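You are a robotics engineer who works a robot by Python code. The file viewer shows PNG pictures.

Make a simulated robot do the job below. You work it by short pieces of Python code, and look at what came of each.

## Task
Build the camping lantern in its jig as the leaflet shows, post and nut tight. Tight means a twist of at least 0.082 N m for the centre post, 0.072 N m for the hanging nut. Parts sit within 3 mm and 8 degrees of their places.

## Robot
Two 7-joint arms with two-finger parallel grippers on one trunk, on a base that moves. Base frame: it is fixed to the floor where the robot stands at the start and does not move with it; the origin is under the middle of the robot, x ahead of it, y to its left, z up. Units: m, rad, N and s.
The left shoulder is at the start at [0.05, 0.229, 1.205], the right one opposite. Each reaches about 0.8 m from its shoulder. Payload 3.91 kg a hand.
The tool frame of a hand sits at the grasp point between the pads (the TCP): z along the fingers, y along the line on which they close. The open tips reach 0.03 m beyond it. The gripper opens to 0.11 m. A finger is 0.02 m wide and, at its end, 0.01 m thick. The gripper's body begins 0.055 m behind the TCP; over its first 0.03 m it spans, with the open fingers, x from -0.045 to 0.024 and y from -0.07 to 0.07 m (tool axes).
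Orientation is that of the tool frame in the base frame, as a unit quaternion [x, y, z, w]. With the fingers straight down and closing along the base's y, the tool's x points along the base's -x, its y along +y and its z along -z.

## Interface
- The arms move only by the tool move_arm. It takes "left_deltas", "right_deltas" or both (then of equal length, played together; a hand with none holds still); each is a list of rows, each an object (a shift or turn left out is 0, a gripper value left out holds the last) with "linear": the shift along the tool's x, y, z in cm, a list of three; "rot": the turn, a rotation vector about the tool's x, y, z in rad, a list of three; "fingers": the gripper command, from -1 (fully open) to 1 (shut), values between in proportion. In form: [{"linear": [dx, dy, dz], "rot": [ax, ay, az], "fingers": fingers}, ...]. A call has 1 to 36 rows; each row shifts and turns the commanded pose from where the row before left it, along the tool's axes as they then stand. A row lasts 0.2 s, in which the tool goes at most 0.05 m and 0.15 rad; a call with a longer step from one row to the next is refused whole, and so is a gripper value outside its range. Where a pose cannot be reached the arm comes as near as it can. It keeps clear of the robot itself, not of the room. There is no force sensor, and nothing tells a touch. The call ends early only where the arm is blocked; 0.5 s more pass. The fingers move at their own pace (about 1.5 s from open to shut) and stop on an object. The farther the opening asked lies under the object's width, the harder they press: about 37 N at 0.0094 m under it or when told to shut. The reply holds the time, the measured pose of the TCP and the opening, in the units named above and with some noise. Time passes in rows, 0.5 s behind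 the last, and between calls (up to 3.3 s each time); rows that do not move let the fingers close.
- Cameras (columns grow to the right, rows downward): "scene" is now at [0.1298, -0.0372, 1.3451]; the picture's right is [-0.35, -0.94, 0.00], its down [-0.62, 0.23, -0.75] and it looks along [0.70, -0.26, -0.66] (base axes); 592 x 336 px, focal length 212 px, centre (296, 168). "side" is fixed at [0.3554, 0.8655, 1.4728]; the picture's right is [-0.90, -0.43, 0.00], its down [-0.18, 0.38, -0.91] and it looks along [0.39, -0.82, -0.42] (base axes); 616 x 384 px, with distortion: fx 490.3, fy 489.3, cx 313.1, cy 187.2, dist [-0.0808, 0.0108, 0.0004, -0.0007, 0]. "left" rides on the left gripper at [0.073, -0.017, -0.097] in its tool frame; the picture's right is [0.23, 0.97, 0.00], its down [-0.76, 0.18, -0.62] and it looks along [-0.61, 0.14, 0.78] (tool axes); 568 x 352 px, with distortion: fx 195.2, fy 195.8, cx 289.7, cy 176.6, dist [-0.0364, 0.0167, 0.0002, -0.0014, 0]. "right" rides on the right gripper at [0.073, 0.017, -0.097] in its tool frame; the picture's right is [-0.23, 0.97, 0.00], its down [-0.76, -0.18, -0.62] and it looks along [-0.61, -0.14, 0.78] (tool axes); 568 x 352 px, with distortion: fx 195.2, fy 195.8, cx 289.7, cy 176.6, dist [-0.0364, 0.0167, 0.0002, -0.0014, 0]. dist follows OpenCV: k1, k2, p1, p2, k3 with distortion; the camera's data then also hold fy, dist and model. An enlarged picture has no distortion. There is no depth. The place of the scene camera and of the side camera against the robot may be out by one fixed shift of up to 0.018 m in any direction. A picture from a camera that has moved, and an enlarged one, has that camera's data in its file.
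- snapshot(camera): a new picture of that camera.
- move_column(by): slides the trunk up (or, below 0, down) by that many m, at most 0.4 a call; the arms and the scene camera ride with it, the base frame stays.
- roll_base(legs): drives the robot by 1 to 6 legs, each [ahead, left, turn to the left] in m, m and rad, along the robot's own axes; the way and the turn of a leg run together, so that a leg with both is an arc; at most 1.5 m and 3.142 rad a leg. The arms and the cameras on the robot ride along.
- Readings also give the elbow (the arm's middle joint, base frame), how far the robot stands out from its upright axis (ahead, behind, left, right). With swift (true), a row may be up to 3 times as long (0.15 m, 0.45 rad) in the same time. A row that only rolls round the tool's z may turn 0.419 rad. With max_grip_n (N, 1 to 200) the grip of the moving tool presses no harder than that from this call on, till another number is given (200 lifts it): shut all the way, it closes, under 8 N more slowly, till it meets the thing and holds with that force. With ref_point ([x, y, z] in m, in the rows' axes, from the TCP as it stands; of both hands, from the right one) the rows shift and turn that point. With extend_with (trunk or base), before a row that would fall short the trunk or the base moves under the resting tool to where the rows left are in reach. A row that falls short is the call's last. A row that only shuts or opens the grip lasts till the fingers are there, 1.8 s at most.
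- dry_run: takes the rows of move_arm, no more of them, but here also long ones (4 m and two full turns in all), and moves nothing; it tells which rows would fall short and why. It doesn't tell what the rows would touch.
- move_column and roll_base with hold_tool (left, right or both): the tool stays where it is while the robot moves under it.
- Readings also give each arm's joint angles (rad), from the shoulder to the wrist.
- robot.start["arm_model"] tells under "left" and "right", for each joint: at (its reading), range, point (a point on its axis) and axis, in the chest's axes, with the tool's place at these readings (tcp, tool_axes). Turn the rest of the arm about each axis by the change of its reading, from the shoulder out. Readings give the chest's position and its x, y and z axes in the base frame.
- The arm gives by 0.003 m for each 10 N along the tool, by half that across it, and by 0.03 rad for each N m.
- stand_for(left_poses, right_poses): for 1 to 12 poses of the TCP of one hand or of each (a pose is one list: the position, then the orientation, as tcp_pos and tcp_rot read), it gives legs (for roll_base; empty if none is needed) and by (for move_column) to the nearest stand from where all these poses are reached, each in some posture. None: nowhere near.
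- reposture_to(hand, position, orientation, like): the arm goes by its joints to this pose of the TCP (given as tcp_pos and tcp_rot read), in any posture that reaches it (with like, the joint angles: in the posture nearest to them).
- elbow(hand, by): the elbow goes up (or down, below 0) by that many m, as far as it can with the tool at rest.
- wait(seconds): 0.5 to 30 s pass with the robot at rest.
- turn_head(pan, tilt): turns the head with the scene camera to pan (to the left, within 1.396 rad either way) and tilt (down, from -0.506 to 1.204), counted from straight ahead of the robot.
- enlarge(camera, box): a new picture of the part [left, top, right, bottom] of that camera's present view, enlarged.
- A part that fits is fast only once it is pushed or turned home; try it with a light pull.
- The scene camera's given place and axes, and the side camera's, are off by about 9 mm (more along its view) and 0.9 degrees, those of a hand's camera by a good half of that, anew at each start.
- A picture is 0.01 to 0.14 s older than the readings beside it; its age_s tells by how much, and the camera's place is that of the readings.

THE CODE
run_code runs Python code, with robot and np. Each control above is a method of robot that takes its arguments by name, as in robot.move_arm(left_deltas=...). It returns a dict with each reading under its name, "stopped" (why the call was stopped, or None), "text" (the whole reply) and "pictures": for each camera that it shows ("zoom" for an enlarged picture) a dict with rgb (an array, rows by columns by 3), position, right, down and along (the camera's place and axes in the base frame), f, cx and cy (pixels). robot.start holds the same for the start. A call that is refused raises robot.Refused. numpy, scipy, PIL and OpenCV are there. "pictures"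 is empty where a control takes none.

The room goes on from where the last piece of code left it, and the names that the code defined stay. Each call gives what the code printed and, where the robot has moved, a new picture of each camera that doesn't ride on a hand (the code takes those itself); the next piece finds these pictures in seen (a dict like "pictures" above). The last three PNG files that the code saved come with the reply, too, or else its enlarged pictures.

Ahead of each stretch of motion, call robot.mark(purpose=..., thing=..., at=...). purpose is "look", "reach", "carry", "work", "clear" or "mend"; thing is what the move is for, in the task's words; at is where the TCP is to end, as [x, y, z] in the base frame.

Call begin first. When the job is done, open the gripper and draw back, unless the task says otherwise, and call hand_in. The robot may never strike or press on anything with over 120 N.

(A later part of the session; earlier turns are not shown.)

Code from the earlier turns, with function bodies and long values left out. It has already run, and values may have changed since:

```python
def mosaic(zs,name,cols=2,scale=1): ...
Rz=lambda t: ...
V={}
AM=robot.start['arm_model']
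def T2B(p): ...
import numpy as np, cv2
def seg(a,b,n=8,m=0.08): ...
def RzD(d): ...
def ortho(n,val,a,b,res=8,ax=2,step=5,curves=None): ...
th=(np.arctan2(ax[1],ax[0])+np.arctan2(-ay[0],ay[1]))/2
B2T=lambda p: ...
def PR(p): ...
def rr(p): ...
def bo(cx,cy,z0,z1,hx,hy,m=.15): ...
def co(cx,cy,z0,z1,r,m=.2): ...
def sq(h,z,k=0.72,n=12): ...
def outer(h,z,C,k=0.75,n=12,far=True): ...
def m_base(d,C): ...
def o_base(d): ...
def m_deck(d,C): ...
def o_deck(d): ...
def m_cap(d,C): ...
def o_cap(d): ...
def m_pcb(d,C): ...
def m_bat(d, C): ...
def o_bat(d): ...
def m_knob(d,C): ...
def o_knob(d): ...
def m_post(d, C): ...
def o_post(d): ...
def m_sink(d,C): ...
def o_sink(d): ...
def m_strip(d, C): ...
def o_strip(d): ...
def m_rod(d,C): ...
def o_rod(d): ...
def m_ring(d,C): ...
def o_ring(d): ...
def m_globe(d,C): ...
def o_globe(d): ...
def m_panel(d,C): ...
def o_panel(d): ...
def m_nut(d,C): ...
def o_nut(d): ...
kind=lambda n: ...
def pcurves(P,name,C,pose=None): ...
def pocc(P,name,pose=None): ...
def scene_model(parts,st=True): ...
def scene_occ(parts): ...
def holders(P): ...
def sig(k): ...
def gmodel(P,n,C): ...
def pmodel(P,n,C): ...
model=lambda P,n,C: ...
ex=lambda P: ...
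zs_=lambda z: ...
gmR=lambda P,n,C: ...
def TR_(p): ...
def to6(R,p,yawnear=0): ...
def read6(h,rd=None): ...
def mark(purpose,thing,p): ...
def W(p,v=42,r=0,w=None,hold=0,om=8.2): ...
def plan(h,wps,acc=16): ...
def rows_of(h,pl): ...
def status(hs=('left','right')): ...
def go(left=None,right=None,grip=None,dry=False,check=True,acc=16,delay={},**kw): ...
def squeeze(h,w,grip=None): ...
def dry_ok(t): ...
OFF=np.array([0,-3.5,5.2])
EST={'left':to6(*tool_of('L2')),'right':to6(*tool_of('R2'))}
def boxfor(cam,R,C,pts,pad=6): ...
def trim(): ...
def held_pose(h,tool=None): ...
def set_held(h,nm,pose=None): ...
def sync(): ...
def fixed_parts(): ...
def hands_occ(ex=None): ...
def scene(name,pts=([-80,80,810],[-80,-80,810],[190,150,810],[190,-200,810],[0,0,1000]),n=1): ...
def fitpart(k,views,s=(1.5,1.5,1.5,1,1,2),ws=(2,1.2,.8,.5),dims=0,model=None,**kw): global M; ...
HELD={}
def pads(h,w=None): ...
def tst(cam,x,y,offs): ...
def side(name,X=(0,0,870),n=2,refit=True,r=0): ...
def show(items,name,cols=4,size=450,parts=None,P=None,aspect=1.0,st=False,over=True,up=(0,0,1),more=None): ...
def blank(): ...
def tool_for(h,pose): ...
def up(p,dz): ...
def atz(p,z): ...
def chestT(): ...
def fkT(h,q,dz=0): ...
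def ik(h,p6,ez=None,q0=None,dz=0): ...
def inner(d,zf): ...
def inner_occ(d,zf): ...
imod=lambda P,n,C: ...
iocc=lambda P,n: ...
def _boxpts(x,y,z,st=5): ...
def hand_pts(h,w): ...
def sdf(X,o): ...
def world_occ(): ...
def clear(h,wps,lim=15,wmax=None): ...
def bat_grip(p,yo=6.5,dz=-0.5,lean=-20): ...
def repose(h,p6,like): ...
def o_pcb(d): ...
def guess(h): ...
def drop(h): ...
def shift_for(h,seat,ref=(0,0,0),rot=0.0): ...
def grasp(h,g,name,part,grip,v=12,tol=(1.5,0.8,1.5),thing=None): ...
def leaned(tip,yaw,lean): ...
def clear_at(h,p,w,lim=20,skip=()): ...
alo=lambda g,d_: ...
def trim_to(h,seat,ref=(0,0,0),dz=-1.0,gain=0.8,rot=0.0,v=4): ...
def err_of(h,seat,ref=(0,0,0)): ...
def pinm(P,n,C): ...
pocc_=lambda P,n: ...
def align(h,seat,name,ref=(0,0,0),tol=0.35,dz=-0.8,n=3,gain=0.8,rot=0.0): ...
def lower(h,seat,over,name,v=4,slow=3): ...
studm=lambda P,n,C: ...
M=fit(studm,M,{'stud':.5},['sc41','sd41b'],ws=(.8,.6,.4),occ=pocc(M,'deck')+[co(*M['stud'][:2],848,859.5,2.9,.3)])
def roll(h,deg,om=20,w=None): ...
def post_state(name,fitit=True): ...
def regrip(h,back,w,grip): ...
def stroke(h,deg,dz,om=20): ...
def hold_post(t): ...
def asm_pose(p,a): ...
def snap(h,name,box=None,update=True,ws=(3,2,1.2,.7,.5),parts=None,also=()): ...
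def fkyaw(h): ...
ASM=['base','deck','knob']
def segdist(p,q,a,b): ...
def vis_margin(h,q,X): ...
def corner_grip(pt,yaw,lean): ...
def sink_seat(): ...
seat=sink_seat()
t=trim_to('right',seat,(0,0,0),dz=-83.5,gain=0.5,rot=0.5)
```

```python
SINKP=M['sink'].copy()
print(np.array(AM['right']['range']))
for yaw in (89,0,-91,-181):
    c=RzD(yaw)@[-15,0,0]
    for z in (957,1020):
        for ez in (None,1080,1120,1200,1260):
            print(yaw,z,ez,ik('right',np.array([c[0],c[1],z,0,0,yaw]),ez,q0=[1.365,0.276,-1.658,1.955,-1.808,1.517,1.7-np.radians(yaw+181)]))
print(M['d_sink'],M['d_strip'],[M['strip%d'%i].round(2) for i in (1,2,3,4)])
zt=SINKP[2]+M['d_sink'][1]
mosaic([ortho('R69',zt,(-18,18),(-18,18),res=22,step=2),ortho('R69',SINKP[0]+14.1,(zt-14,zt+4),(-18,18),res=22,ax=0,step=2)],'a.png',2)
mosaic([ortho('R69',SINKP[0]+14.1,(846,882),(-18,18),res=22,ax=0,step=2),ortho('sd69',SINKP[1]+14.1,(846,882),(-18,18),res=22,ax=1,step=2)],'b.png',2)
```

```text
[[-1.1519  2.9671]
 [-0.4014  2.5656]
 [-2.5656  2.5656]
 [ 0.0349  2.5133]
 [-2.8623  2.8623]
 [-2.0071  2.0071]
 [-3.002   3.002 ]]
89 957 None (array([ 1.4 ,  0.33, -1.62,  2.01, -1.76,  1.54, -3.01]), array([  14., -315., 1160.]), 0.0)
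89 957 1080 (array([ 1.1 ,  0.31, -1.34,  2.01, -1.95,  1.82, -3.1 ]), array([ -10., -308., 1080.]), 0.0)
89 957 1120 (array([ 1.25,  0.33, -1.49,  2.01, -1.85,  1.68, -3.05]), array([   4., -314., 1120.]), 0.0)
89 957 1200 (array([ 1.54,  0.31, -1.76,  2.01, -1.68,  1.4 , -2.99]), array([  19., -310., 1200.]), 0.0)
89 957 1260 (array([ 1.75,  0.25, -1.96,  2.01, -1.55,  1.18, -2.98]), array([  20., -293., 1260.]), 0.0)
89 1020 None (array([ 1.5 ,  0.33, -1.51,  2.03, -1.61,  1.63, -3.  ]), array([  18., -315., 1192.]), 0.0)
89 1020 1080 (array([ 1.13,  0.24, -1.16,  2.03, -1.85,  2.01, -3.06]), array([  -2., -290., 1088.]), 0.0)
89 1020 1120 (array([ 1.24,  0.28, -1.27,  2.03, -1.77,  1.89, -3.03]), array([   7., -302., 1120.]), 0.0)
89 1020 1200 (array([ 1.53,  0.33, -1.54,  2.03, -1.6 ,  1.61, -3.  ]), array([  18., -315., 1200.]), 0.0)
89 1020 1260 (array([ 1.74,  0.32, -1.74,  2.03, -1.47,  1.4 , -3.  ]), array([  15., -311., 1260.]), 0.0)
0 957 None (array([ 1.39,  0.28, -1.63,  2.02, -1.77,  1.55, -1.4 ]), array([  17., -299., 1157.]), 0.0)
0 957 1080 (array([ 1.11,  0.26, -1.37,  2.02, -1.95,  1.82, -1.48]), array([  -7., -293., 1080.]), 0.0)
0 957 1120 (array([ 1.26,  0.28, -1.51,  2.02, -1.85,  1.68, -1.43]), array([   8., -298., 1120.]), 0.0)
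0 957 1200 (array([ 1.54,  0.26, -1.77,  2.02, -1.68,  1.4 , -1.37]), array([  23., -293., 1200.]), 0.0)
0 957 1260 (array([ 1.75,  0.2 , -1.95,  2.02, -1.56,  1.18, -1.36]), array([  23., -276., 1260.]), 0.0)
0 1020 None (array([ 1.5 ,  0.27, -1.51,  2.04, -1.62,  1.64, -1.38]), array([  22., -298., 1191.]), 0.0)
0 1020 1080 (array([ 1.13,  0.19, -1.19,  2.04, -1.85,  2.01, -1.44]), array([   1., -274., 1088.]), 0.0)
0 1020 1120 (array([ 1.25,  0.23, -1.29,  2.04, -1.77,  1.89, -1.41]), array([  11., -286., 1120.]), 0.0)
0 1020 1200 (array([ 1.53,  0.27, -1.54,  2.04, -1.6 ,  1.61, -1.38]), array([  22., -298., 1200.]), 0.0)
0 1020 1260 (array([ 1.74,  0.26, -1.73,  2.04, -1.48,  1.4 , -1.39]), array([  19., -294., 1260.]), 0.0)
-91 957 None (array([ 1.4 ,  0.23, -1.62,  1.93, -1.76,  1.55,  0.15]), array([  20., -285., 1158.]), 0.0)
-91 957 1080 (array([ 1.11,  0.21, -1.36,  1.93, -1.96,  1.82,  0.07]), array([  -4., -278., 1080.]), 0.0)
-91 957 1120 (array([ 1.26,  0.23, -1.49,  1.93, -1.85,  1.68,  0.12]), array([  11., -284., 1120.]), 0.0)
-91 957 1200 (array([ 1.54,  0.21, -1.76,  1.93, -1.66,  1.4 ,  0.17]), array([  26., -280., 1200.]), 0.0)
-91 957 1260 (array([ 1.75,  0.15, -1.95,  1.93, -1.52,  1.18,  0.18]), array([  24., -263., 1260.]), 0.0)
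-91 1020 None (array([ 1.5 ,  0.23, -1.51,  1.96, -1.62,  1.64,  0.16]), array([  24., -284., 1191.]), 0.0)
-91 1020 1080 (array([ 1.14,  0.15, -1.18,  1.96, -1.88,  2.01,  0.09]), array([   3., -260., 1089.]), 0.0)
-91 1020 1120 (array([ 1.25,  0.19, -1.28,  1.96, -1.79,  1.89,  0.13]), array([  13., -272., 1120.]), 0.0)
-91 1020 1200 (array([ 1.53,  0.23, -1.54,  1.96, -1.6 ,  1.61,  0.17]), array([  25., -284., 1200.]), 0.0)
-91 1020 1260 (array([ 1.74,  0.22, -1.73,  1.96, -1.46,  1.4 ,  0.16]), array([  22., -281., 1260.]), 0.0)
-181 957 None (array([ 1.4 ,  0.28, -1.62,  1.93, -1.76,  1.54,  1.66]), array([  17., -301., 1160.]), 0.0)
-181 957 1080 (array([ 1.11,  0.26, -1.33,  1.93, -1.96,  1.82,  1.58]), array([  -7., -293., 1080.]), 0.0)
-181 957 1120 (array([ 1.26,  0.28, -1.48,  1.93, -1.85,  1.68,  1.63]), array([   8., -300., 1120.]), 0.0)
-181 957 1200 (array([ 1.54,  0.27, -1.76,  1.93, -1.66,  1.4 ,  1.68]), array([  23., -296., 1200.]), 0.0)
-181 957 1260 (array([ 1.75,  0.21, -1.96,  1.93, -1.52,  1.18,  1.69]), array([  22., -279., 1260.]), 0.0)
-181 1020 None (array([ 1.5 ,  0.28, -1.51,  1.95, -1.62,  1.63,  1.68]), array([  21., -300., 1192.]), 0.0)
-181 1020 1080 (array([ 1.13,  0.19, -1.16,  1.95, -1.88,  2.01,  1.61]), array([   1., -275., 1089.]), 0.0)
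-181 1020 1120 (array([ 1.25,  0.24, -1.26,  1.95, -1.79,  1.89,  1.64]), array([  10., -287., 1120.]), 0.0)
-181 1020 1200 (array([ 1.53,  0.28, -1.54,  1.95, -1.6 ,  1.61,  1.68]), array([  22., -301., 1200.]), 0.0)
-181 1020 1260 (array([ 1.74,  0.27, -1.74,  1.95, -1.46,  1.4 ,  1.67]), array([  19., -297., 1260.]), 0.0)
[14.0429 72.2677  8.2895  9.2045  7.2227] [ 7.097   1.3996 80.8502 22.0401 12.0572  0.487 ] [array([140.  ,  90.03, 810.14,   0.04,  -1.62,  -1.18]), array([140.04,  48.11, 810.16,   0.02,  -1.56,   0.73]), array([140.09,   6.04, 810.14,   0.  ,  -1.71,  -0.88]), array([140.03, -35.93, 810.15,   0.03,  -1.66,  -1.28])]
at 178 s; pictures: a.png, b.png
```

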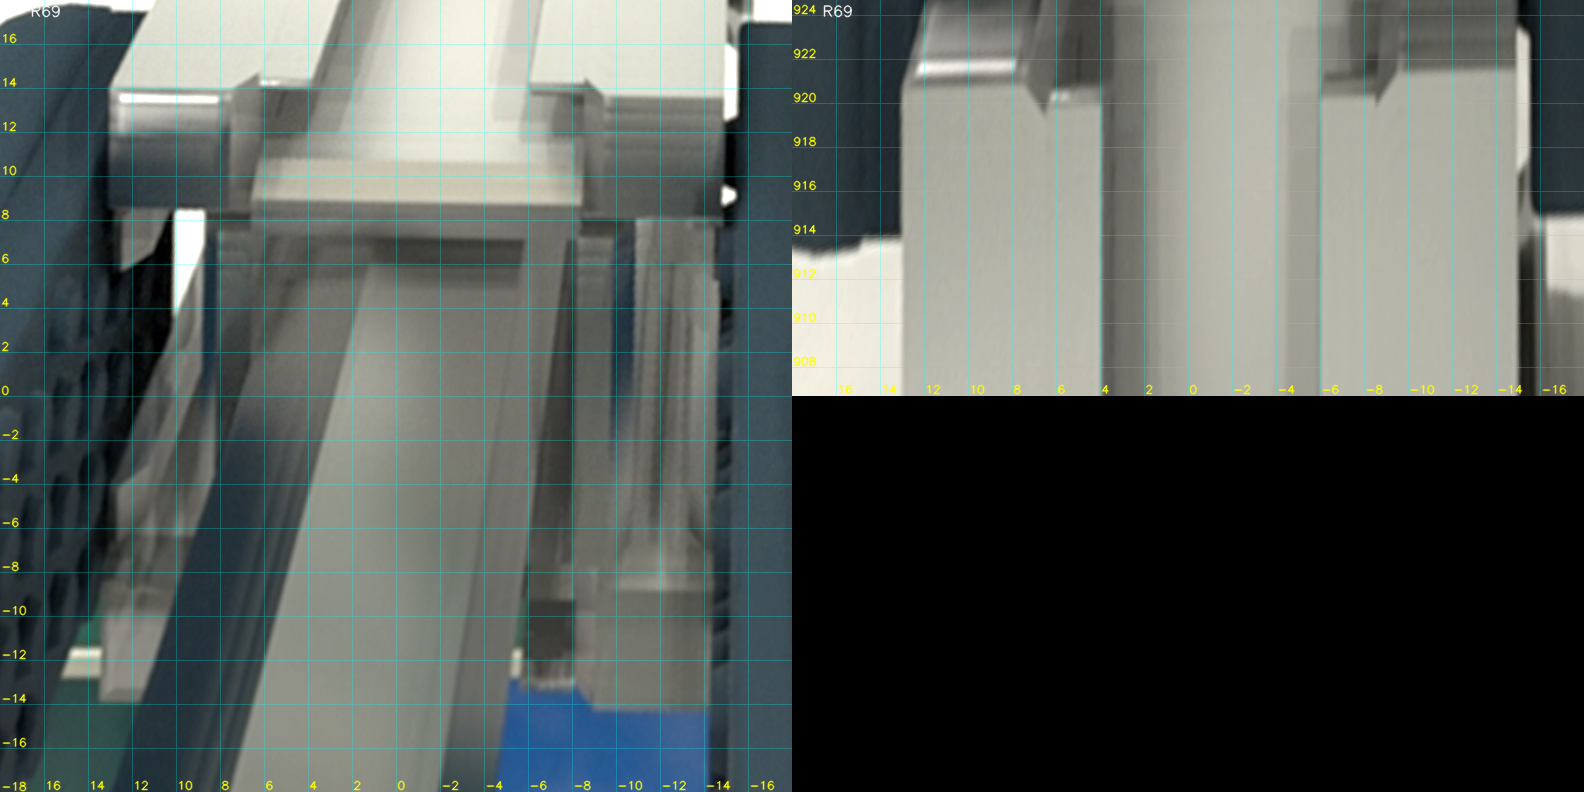

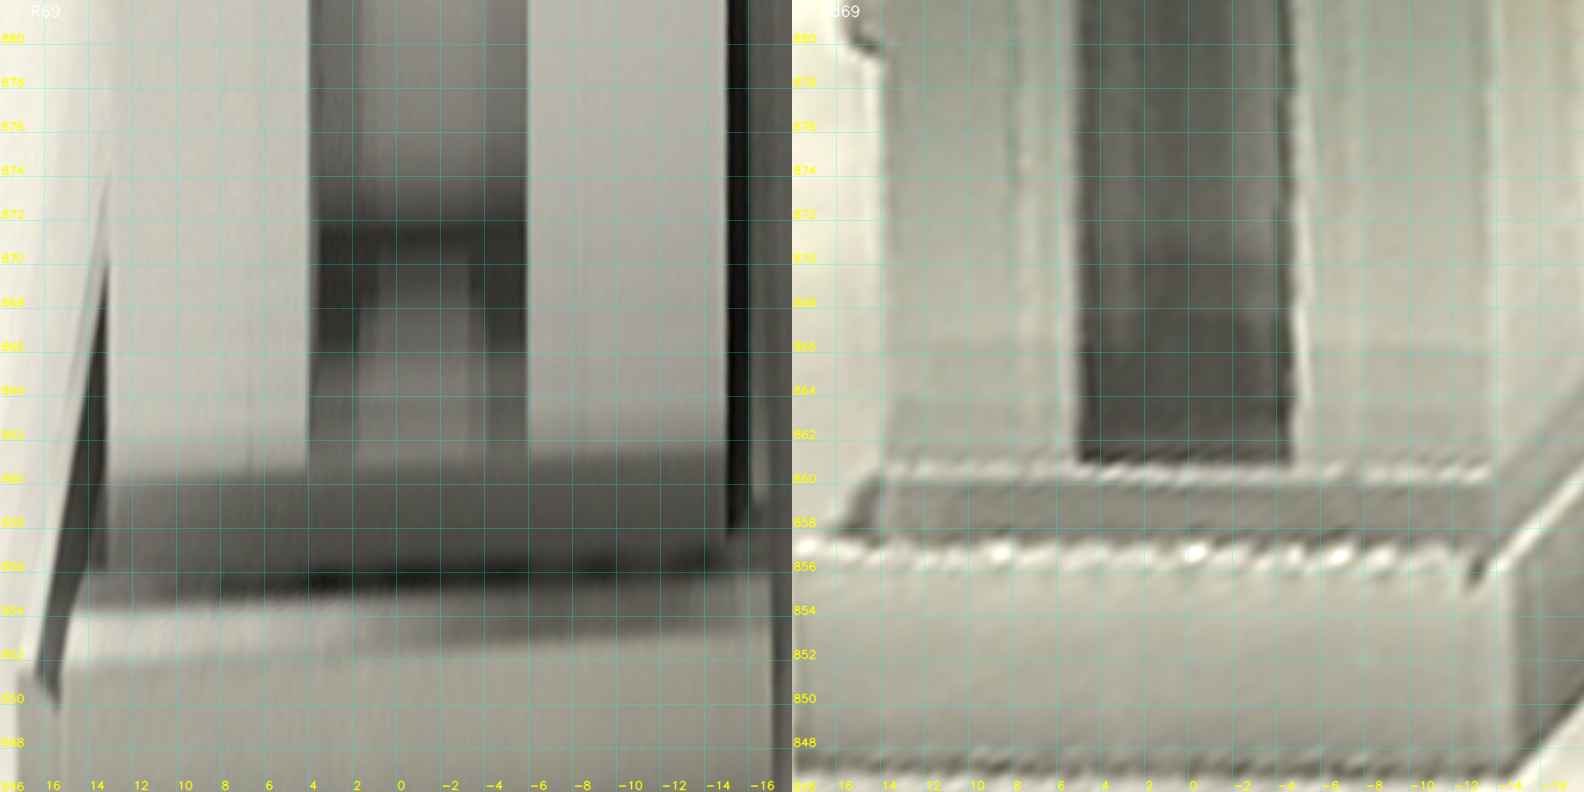

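```python
def strip_grip(nm,yawrel,off,depth):
    p=M[nm];g=np.r_[p[:3]+PR(p)@[-off,0,M['d_strip'][2]-depth+30],p[3],p[4],p[5]+yawrel];return g
e=EST['right'].copy()
mark('clear','heat sink',up(e,3))
go(right=[W(e,w=42)])
HELD.pop('right');M['sink']=SINKP.copy();ASM.append('sink')
g=strip_grip('strip2',-180,5,13);pre=up(g,26)
wps=[W(e+[32,1,22,0,0,0],r=25,w=42,v=25),W(up(pre,16),r=20,w=26,v=35),W(pre,v=15,w=26)]
print(g);b=clear('right',wps,12)
if min([v[0] for v in b.values()]+[99])>3:
    mark('reach','red LED strip',g);go(right=wps);snap('right','R70');fitpart('strip2',['R70'],s=(1,1,.2,.5,1,2))
    show([('R70','strip2',55),('R70','sink',60)],'a.png',2,700)
```

```text
right est [  -0.4    -0.34  932.21   -0.09   -0.17 -180.97] read-est [-13850.1  -3750.8     -0.3     -0.1      0.1      0.2] w 0.0418 q [1.36, 0.276, -1.663, 1.951, -1.815, 1.511, 1.703] elb [-13834.  -4050.   1146.]
t 178.5 trunk [-0.426, 0.077]
[ 132.3796   48.0135  907.836     0.02     -1.5618 -179.2736]
right 7 rows; clearances (mm,row): {'sink': (5.0, 2)}
right est [ 132.38   48.01  933.84    0.02   -1.56 -179.27] read-est [-13850.6  -3750.4     -0.3      0.1      0.4      0.2] w 0.0259 q [1.391, 0.059, -1.613, 1.337, -1.754, 1.471, 1.271] elb [-13825.  -3984.   1157.]
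t 180.4 trunk [-0.426, 0.077]
Traceback (most recent call last):
  File "code106", line 12, in <module>
    mark('reach','red LED strip',g);go(right=wps);snap('right','R70');fitpart('strip2',['R70'],s=(1,1,.2,.5,1,2))
                                                  ~~~~^^^^^^^^^^^^^^^
ValueError: need at least one array to concatenate
at 180 s; pictures: scene, side, 3755_zoom.png, 3756_zoom.png, 3757_zoom.png
```

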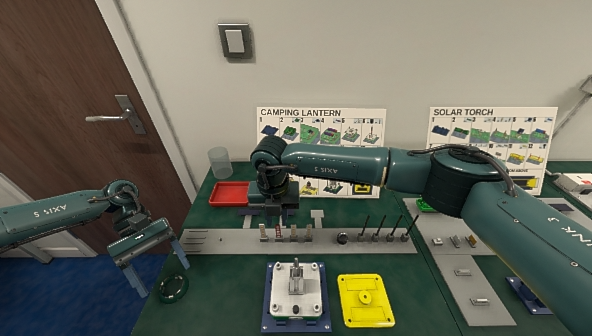

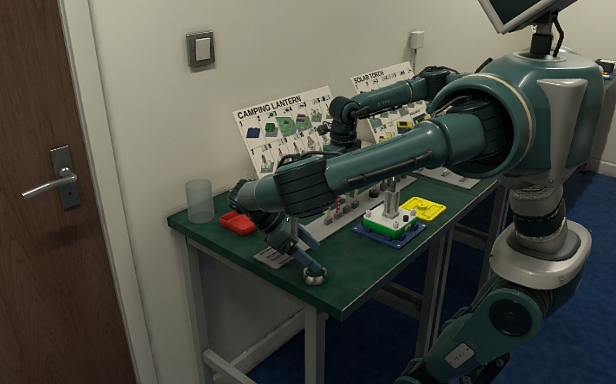

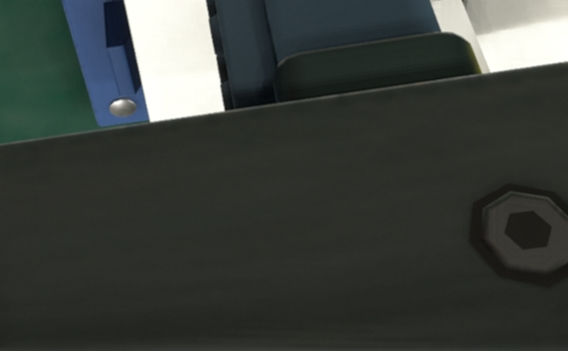

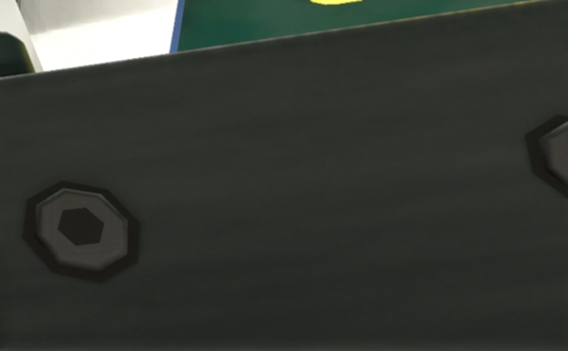

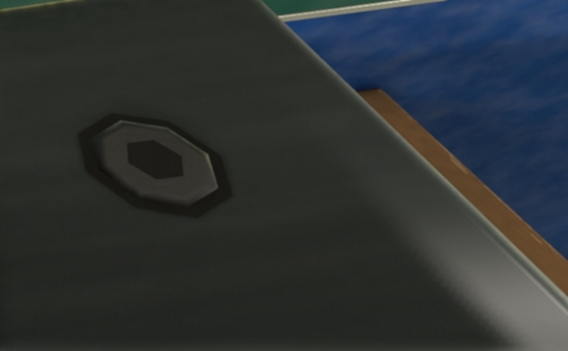

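```python
import dis
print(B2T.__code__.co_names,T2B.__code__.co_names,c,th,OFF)
dis.dis(B2T);dis.dis(T2B)
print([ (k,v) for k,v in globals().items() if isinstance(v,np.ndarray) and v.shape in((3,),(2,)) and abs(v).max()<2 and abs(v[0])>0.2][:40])
```

```text
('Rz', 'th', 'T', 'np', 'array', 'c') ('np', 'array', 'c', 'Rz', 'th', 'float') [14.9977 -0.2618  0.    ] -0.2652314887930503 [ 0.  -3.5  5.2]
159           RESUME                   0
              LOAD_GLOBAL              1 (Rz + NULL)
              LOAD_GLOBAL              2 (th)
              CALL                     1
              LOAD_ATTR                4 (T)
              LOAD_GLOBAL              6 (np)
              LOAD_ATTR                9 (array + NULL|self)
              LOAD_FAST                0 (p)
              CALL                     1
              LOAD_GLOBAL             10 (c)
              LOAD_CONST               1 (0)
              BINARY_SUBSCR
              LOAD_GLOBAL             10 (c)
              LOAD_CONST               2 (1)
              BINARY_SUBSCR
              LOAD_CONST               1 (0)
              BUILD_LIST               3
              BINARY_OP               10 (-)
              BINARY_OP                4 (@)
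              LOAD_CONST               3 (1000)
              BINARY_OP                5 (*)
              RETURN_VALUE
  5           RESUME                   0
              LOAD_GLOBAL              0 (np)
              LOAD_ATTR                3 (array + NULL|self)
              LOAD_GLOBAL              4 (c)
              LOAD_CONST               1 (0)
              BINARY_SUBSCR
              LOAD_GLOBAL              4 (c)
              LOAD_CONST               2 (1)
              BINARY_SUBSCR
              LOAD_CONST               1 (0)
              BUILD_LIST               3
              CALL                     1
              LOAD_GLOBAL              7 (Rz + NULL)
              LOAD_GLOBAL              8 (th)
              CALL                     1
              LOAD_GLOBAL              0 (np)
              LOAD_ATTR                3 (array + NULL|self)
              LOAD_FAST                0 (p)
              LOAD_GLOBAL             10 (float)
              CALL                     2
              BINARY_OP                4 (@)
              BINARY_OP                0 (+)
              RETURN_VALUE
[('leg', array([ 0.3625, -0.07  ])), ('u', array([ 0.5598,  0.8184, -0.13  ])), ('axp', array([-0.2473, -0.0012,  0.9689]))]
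at 180 s; pictures: none, as the robot has not moved
```

```python
for n_,pp in (('R67',[0.52-1.6,-0.38+1.2]),('R68',[0.07-0.2,-0.2]),('R69',[0,0.16])):
    print(np.array(V[n_]['rd']['right_tcp_pos'])-Rz(th)@(np.r_[pp,0]-OFF*[1,1,0])/1000)
L_=[np.array(v['rd'][v['cam']+'_tcp_pos'])-Rz(th)@(v['tool'][:3]-[0.3,-0.6,0.2]-OFF)/1000 for n_,v in V.items() if 'tool' in v and 'rd' in v]
print(len(L_),np.median(L_,0),np.std(L_,0))
```

```text
[ 0.6494 -0.251   1.026 ]
[ 0.6495 -0.251   0.9418]
[ 0.6494 -0.251   0.9291]
84 [ 0.6491 -0.2512  0.0003] [0.0008 0.0007 0.0007]
at 180 s; pictures: none, as the robot has not moved
```

```python
c=np.array([0.64945,-0.2510]);C_ORG=c.copy()
def B2T(p): return Rz(th).T@(np.array(p)-[C_ORG[0],C_ORG[1],0])*1000
def T2B(p): return np.array([C_ORG[0],C_ORG[1],0])+Rz(th)@np.array(p,float)
status()
mark('reach','red LED strip',g)
snap('right','R70');fitpart('strip2',['R70'],s=(1,1,.2,.5,1,2))
show([('R70','strip2',55),('R70','sink',60)],'a.png',2,760)
```

```text
left est [ 24.74 305.39 878.68 -30.11  33.44  42.  ] read-est [ 2.   0.2 -0.8  0.4  0.2 -0.5] w 0.08 q [1.208, 1.077, -1.702, 1.463, -1.0, 1.504, -2.178] elb [-124.  486. 1149.]
right est [ 132.38   48.01  933.84    0.02   -1.56 -179.27] read-est [-1.2  0.4 -0.3  0.1  0.4  0.2] w 0.0259 q [1.391, 0.059, -1.613, 1.337, -1.754, 1.471, 1.271] elb [  25. -233. 1157.]
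t 180.4 trunk [-0.426, 0.077]
R70 n=726/759 med=0.13mm
R70 tool [ 132.59   48.42  933.69    0.24   -1.27 -179.13] vs dead reckoning [ 0.21  0.4  -0.15  0.22  0.29  0.14] sd [0.03 0.03 0.04] | deck [-0.1  -0.14 -0.95] +- [0.08 0.08 0.1 ]
R70 n=36/36 med=0.13mm
strip2 [139.36  48.3  810.11   0.06  -1.16   2.21] change [-0.69  0.19 -0.05  0.04  0.4   1.48] sd [0.69 0.21 0.2  0.2  0.52 1.61]
at 180 s; pictures: a.png
```

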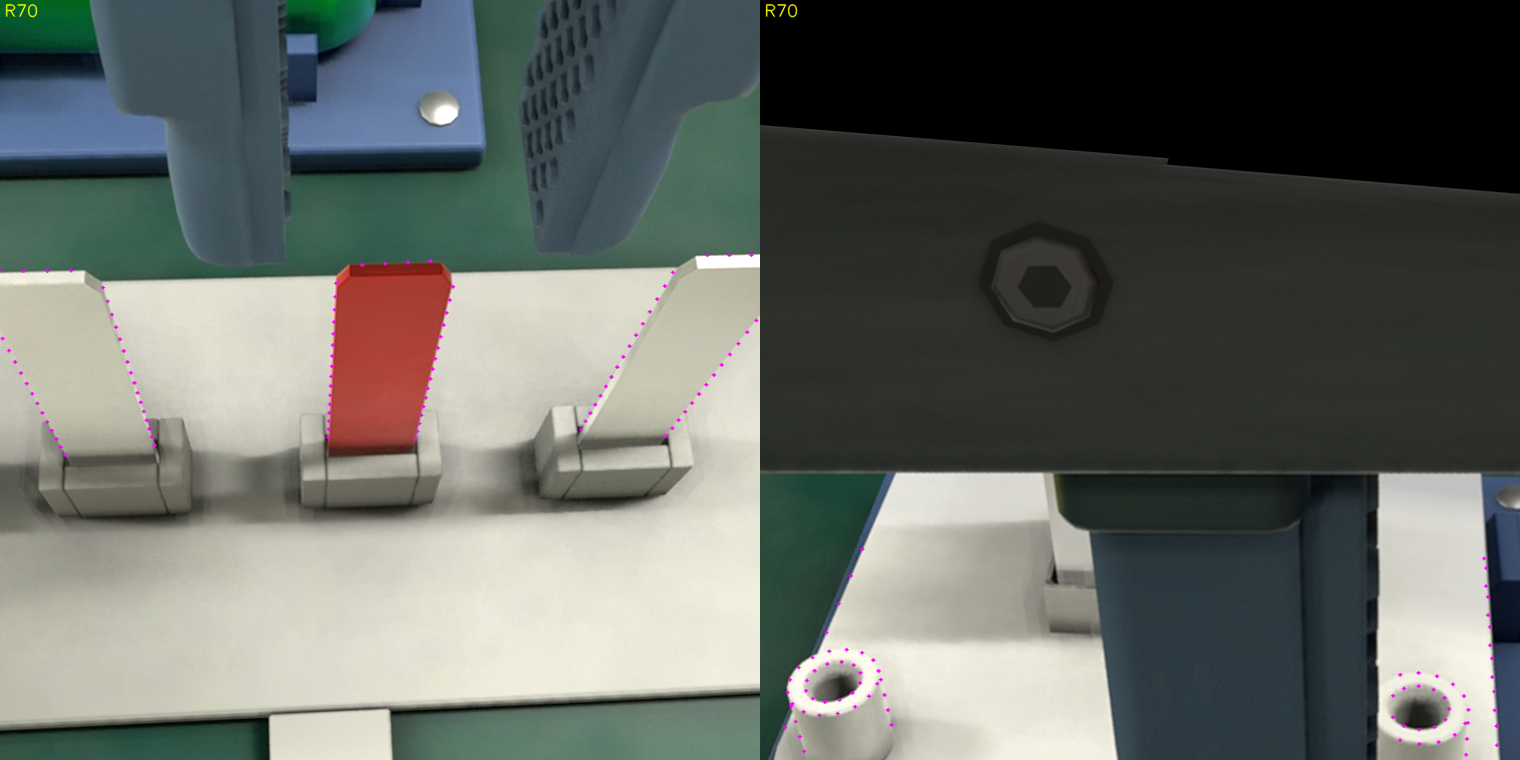

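```python
def m_strip(d,C):  # LEDs face -x
    hw,t,H,z1,dz,e=d;cs=[];sx=np.sign(C[0])
    for s in(1,-1):
        x=sx*t/2*(1 if s*C[1]<hw else -1)
        cs+=[seg((x,s*hw,4),(x,s*hw,H-3),20,.02)]
    cs+=[seg((a*t/2,-hw+2,H),(a*t/2,hw-2,H),5,.08) for a in(1,-1)]+[seg((sx*t/2,-hw+2.5,0),(sx*t/2,hw-2.5,0),5,.08)]
    for k in range(5):
        z=z1+k*dz;x=-t/2-e
        if sx<0: cs+=[seg((x,-3,z+a),(x,3,z+a),2,.3) for a in(3,-3)]+[seg((x,a,z-3),(x,a,z+3),2,.3) for a in(3,-3)]
    return cs
side('sd70',(140,48,860))
M['strip2']=np.array([140.04,48.11,810.16,0.02,-1.56,0.73])
fitpart('strip2',['R70','sd70'],s=(.5,.5,.2,.5,1,2),dims=[.1,.2,.2,0,0,0],ws=(1,.7,.5));print(M['d_strip'])
fitpart('sink',['sd70'],s=(.5,.5,.2,.2,.2,.7))
g=strip_grip('strip2',-180,5,13);g[5]=EST['right'][5]
grasp('right',g,'R71','strip2',18,v=10,tol=(0.9,0.8,1.5))
snap('right','R72')
show([('R71',M['strip2'][:3]+[0,0,72],22),('R72',M['strip2'][:3]+[0,0,72],22),('sd70','strip2',50)],'a.png',3,560)
```

```text
sd70 n=487/666 med=0.18mm
sd70 [ 0.07  0.09  0.04  0.19 -0.18 -0.08]
R70 n=42/42 med=0.05mm  sd70 n=67/72 med=0.17mm
strip2 [140.06  48.22 810.19   0.1   -1.51  -0.07] change [ 0.02  0.11  0.03  0.08  0.05 -0.8 ] sd [0.23 0.15 0.14 0.16 0.22 0.89]
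[ 6.9393  1.4644 80.8162 22.0401 12.0572  0.487 ]
sd70 n=21/22 med=0.05mm
sink [  0.    -0.76 848.39  -0.1   -0.1   -1.07] change [-0.31 -0.09 -0.03 -0.02 -0.01  0.09] sd [0.26 0.37 0.18 0.18 0.18 0.68]
right est [ 132.49   48.06  907.84    0.1    -1.51 -179.13] read-est [ 0.4  0.9 -1.  -0.3 -0.  -0. ] w 0.0259 q [1.351, 0.047, -1.644, 1.306, -1.789, 1.431, 1.264] elb [  22. -226. 1141.]
t 181.5 trunk [-0.426, 0.077]
R71 n=618/646 med=0.13mm
R71 tool [ 133.09   48.55  907.32   -0.2    -1.64 -179.12] vs dead reckoning [ 0.6   0.49 -0.53 -0.29 -0.13  0.01] sd [0.03 0.03 0.04] | deck [-0.08 -0.19 -0.93] +- [0.12 0.12 0.17]
tip error in tool axes [ 0.65 -0.37  0.54]
right width 0.0135 t 182.4
in hand strip2 origin in tool [ 4.18  0.07 97.29] tilt of its axis in tool (deg) [0.13 0.29] yaw-rel 179.05
R72 n=547/578 med=0.15mm
R72 tool [ 132.92   47.7   906.96   -0.1    -1.58 -179.13] vs dead reckoning [-0.17 -0.85 -0.35  0.1   0.06 -0.01] sd [0.03 0.04 0.04] | deck [-0.09 -0.16 -0.94] +- [0.15 0.17 0.22]
at 182 s; pictures: scene, side, a.png
```

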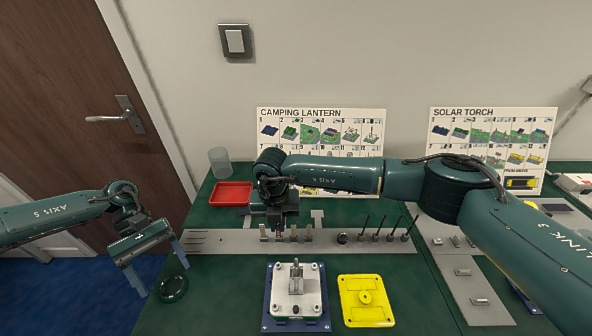

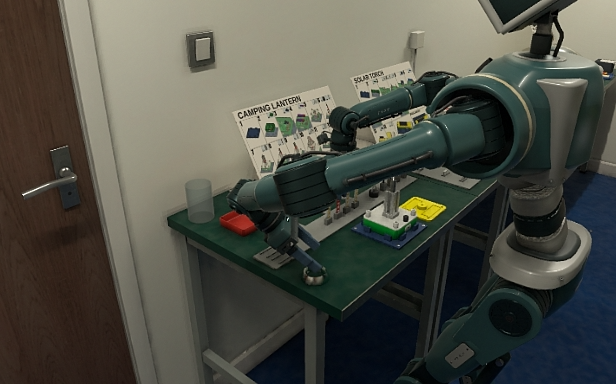

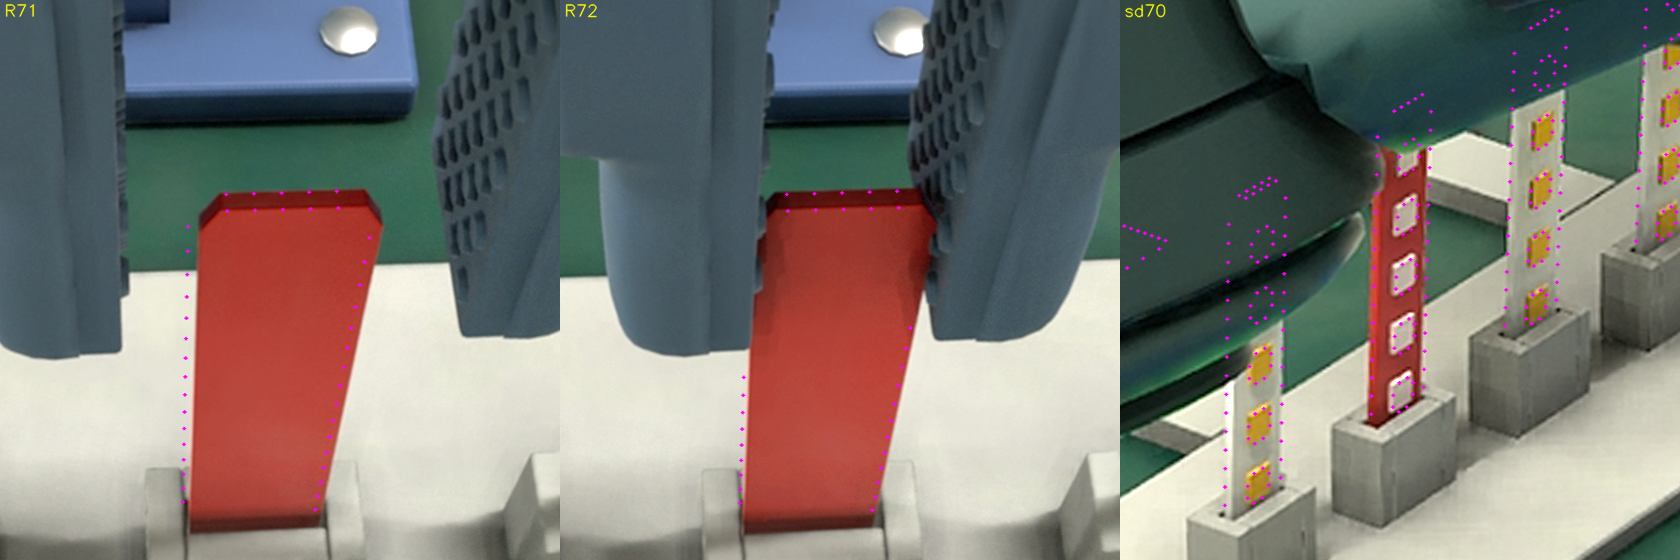

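```python
def strip_seat(yaw,rc=11.35):
    s=M['sink'];return np.r_[s[:3]+PR(s)@(RzD(yaw)@[-rc,0,12.1]),s[3],s[4],s[5]+yaw]
def refit_held(h,name,views=None,s=(.7,.7,.7,.7,.7,1.5),ws=(2,1.2,.8,.5),dims=0):
    nm=HELD[h][0];sync();fitpart(nm,views or [name],s=s,ws=ws,dims=dims);set_held(h,nm)
M['sink'][:2]=[-0.1,-0.45];M['sink'][3:5]=0
refit_held('right','R72',s=(.3,.7,.1,.5,.3,1.5))
seat=strip_seat(90);tg=tool_for('right',seat);print(seat,tg)
e=EST['right'].copy();ab=up(tg,60.2+6)
p1=e.copy();p1[:3]+=PR(M['strip2'])@[0,0,26];p2=atz(p1,ab[2]+5);p2[0]-=6
p3=ab+[30,-16,8,0,0,-12]
wps=[W(p1,v=16,r=8),W(p2,r=45),W(p3,r=20),W(ab,v=12)]
b=clear('right',wps,15)
```

```text
R72 n=30/30 med=0.03mm
strip2 [139.73  48.06 809.83   0.28  -1.52  -0.04] change [-0.06  0.53  0.    0.09 -0.07  0.04] sd [0.24 0.19 0.1  0.27 0.18 1.14]
in hand strip2 origin in tool [ 4.13 -0.47 97.28] tilt of its axis in tool (deg) [0.05 0.38] yaw-rel 179.09
[ -0.3093 -11.7981 860.4942   0.       0.      88.9436] [ -0.4955 -16.0205 957.7729   0.054   -0.3784 -90.144 ]
right 17 rows; clearances (mm,row): {'held-holders': (-5.1, 1), 'held-tray': (10.0, 1), 'held-post': (4.7, 17), 'held-sink': (6.4, 17)}
at 182 s; pictures: none, as the robot has not moved
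```

```python
mark('carry','red LED strip',tg)
go(right=wps);snap('right','R73');fitpart('sink',['R73'],s=(.5,.5,.1,.2,.2,.7))
scene('sc73');side('sd73',(0,0,930))
refit_held('right','R73',['R73','sd73','sc73'],s=(.5,.5,.3,.4,.4,1.5))
seat=strip_seat(90);err_of('right',seat)
show([('R73',[0,-8,935],30),('sc73',[0,-8,935],30),('sd73',[0,-8,935],30)],'a.png',3,560)
show([('R73',[0,-8,935],30),('sc73',[0,-8,935],30),('sd73',[0,-8,935],30)],'b.png',3,560,over=False)
```

```text
right est [  -0.5   -16.02 1023.97    0.05   -0.38  -90.14] read-est [-1.5  0.5  1.5 -0.   0.1 -0. ] w 0.0134 q [1.52, 0.328, -1.511, 2.044, -1.6, 1.63, 0.14] elb [  18. -318. 1196.]
t 186.2 trunk [-0.426, 0.077]
R73 n=1063/1088 med=0.11mm
R73 tool [  -0.71  -15.17 1024.14    0.07   -0.26  -90.28] vs dead reckoning [-0.21  0.85  0.16  0.01  0.12 -0.13] sd [0.06 0.06 0.06] | deck [-0.1  -0.26 -1.1 ] +- [0.04 0.05 0.04]
R73 n=91/94 med=0.09mm
sink [  0.16  -0.64 848.38  -0.02   0.05  -0.89] change [ 0.27 -0.1  -0.01 -0.02  0.05  0.32] sd [0.12 0.19 0.1  0.15 0.11 0.23]
sc73 n=630/631 med=0.13mm
sc73 {'cam_sc73': array([-0.03  ,  0.4468, -0.1269,  0.2654,  0.1669, -0.777 ])}
sd73 n=659/793 med=0.13mm
sd73 [ 0.14  0.16 -0.15  0.22 -0.1  -0.11]
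R73 n=38/38 med=0.06mm  sd73 n=16/32 med=0.19mm
strip2 [ -0.55 -10.71 927.04   0.18  -0.07  88.63] change [ 0.16  0.22  0.18  0.16 -0.18 -0.17] sd [0.1  0.26 0.26 0.22 0.18 1.13]
in hand strip2 origin in tool [ 4.36 -0.31 97.1 ] tilt of its axis in tool (deg) [-0.11  0.2 ] yaw-rel 178.91
part - seat [-0.54  1.28 66.55  0.19 -0.12 -0.47]
at 186 s; pictures: scene, side, a.png, b.png
```

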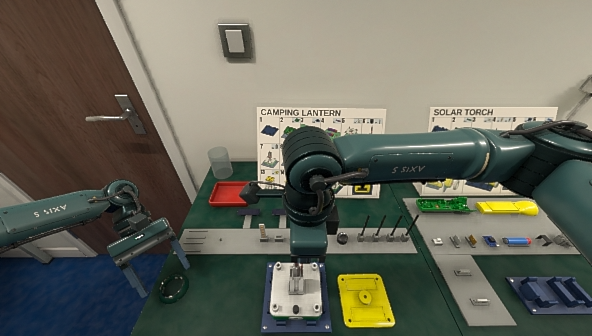

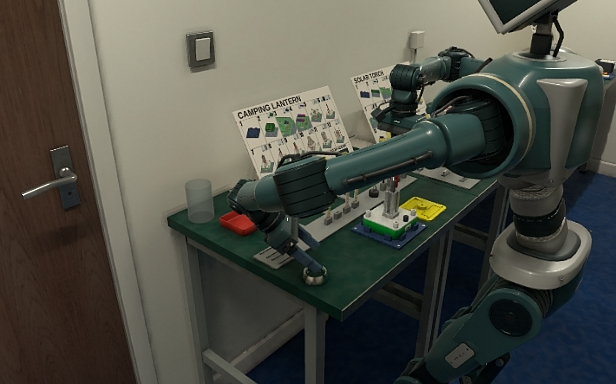

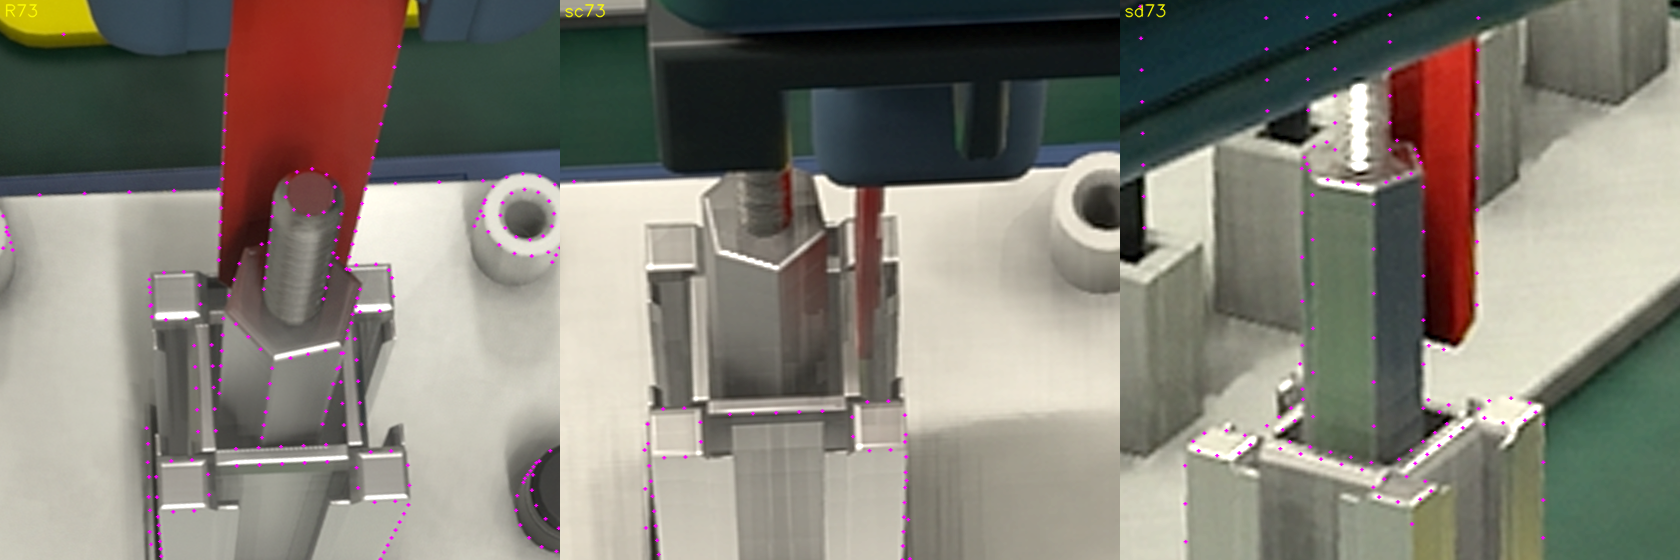

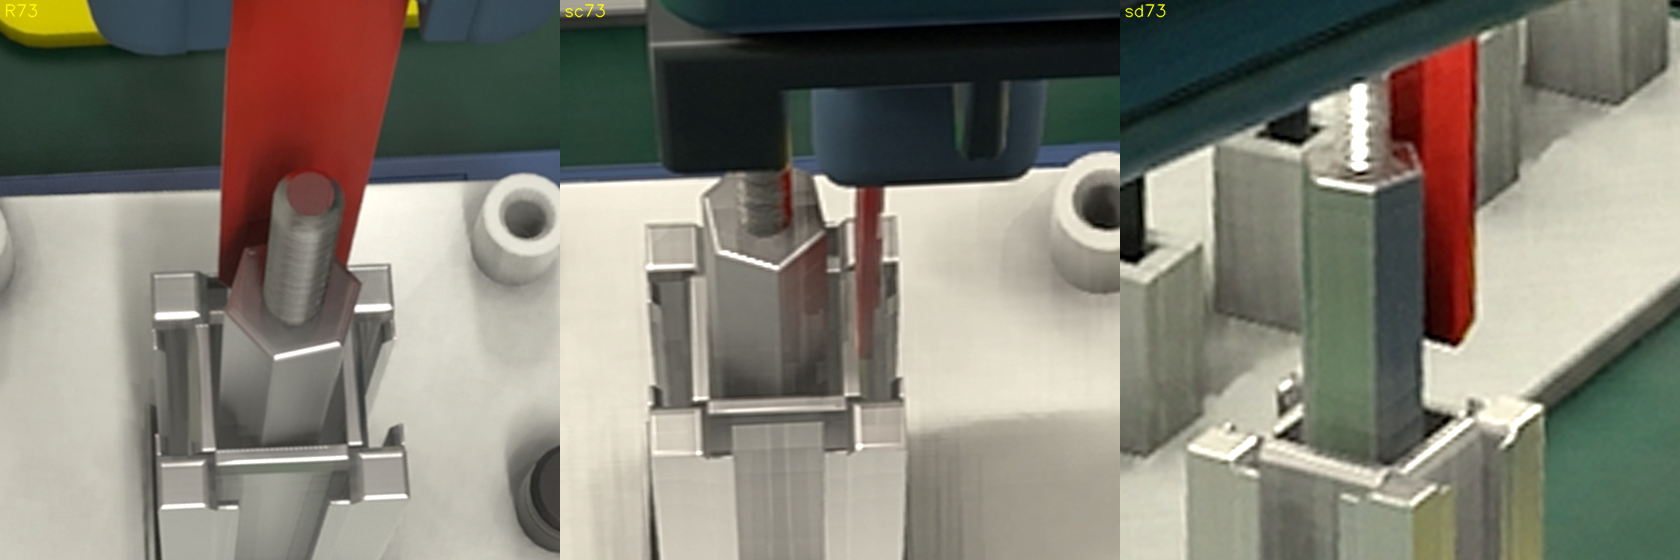

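```python
t=trim_to('right',seat,(0,0,0),dz=-3.5,gain=1.0);t[1]-=0.2;print(t-EST['right'])
go(right=[W(t,v=4)]);snap('right','R74');scene('sc74');err_of('right',seat)
mosaic([ortho('sc74',920.7,(-18,18),(-18,18),res=20,step=2),ortho('sc74',held_pose('right')[2]+1,(-18,18),(-18,18),res=20,step=2)],'a.png',2)
```

```text
[ 0.5436 -1.482  -3.5     0.      0.      0.    ]
right est [  -0.17  -16.66 1020.64    0.07   -0.26  -90.28] read-est [-1.   0.4  0.1 -0.  -0.1 -0.1] w 0.0134 q [1.515, 0.333, -1.518, 2.042, -1.609, 1.625, 0.136] elb [  18. -317. 1195.]
t 186.8 trunk [-0.426, 0.077]
R74 n=1033/1058 med=0.10mm
R74 tool [   0.2   -16.51 1020.62    0.2    -0.22  -90.37] vs dead reckoning [ 0.37  0.15 -0.02  0.13  0.05 -0.09] sd [0.06 0.07 0.06] | deck [-0.13 -0.25 -1.09] +- [0.04 0.04 0.04]
sc74 n=639/640 med=0.13mm
sc74 {'cam_sc74': array([ 0.041 , -0.1752,  0.0174, -0.0848, -0.204 , -0.0985])}
part - seat [ 0.3   0.17 63.04  0.32 -0.07 -0.56]
at 187 s; pictures: scene, side, a.png
```

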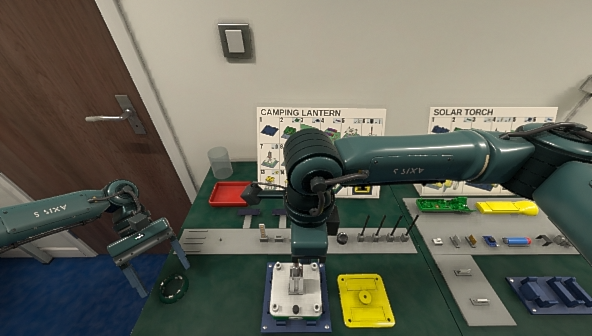

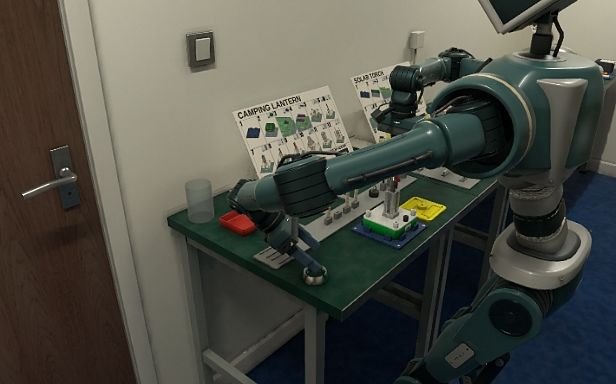

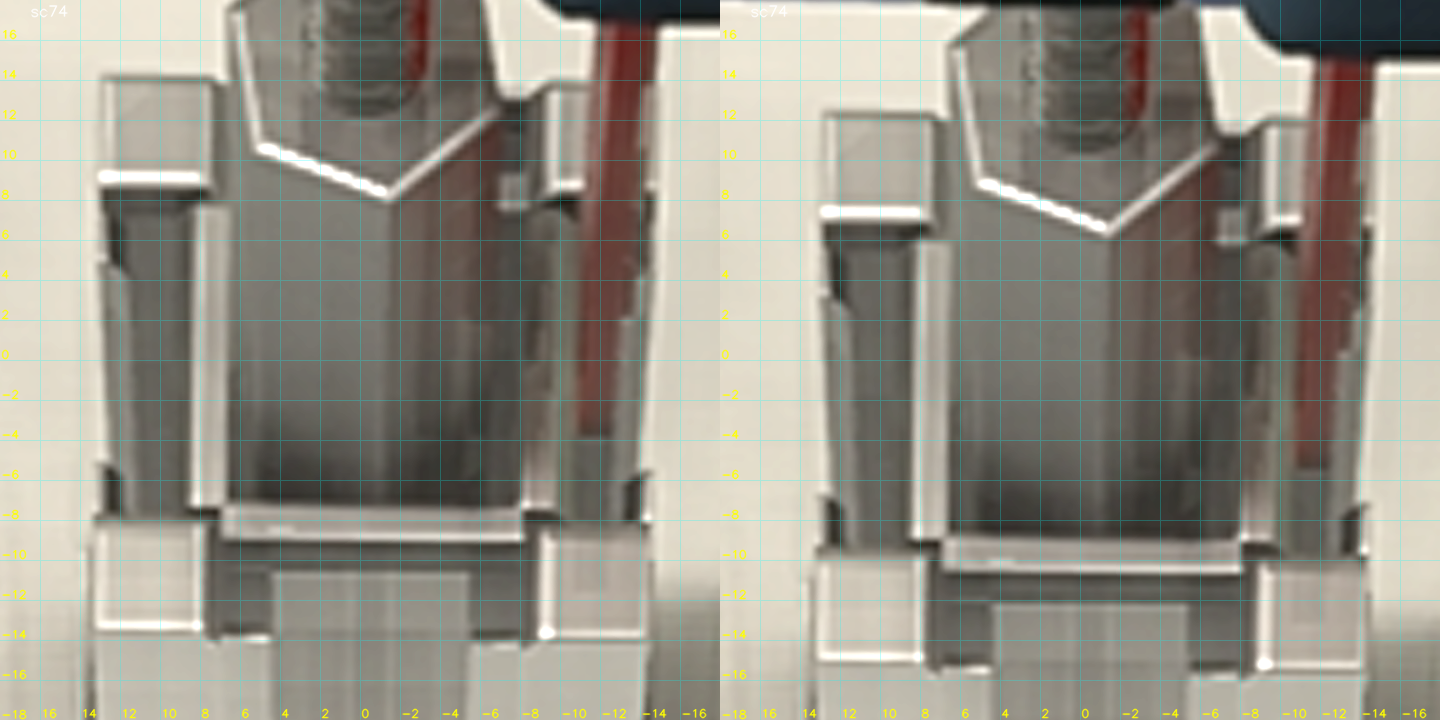

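```python
e=EST['right'].copy();t=up(e,-18);t[1]-=0.2
go(right=[W(up(e,-6)-[0,.2,0,0,0,0],v=3,r=1),W(t,v=6)]);snap('right','R75');scene('sc75');side('sd75',(0,0,920))
refit_held('right','R75',['R75'],s=(.5,.5,1.5,.4,.4,1.5));err_of('right',seat)
show([('R75',[0,-8,945],45),('sc75',[0,-8,925],30),('sd75',[0,-8,925],30)],'a.png',3,560)
```

```text
right est [   0.2   -16.71 1002.62    0.2    -0.22  -90.37] read-est [-1.8  0.6  1.1 -0.2 -0.1  0. ] w 0.0134 q [1.485, 0.333, -1.55, 2.04, -1.653, 1.6, 0.134] elb [  20. -318. 1184.]
t 188.1 trunk [-0.426, 0.077]
R75 n=991/1012 med=0.10mm
R75 tool [   0.    -16.5  1003.09    0.22   -0.22  -90.36] vs dead reckoning [-0.2   0.21  0.47  0.03 -0.01  0.01] sd [0.05 0.06 0.05] | deck [-0.12 -0.26 -1.09] +- [0.04 0.04 0.04]
sc75 n=588/590 med=0.14mm
sc75 {'cam_sc75': array([ 0.5436,  0.1685,  0.1185,  0.0882, -0.2686,  0.0756])}
sd75 n=690/810 med=0.12mm
sd75 [ 0.17  0.14 -0.17  0.13 -0.16  0.04]
R75 n=30/30 med=0.05mm
strip2 [  0.06 -11.79 906.02   0.34  -0.03  88.87] change [-0.04 -0.03  0.02  0.   -0.    0.32] sd [0.16 0.4  0.8  0.34 0.24 1.16]
in hand strip2 origin in tool [ 4.33 -0.35 97.09] tilt of its axis in tool (deg) [-0.12  0.19] yaw-rel 179.23
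part - seat [ 0.07  0.2  45.53  0.36 -0.08 -0.24]
at 188 s; pictures: scene, side, a.png
```

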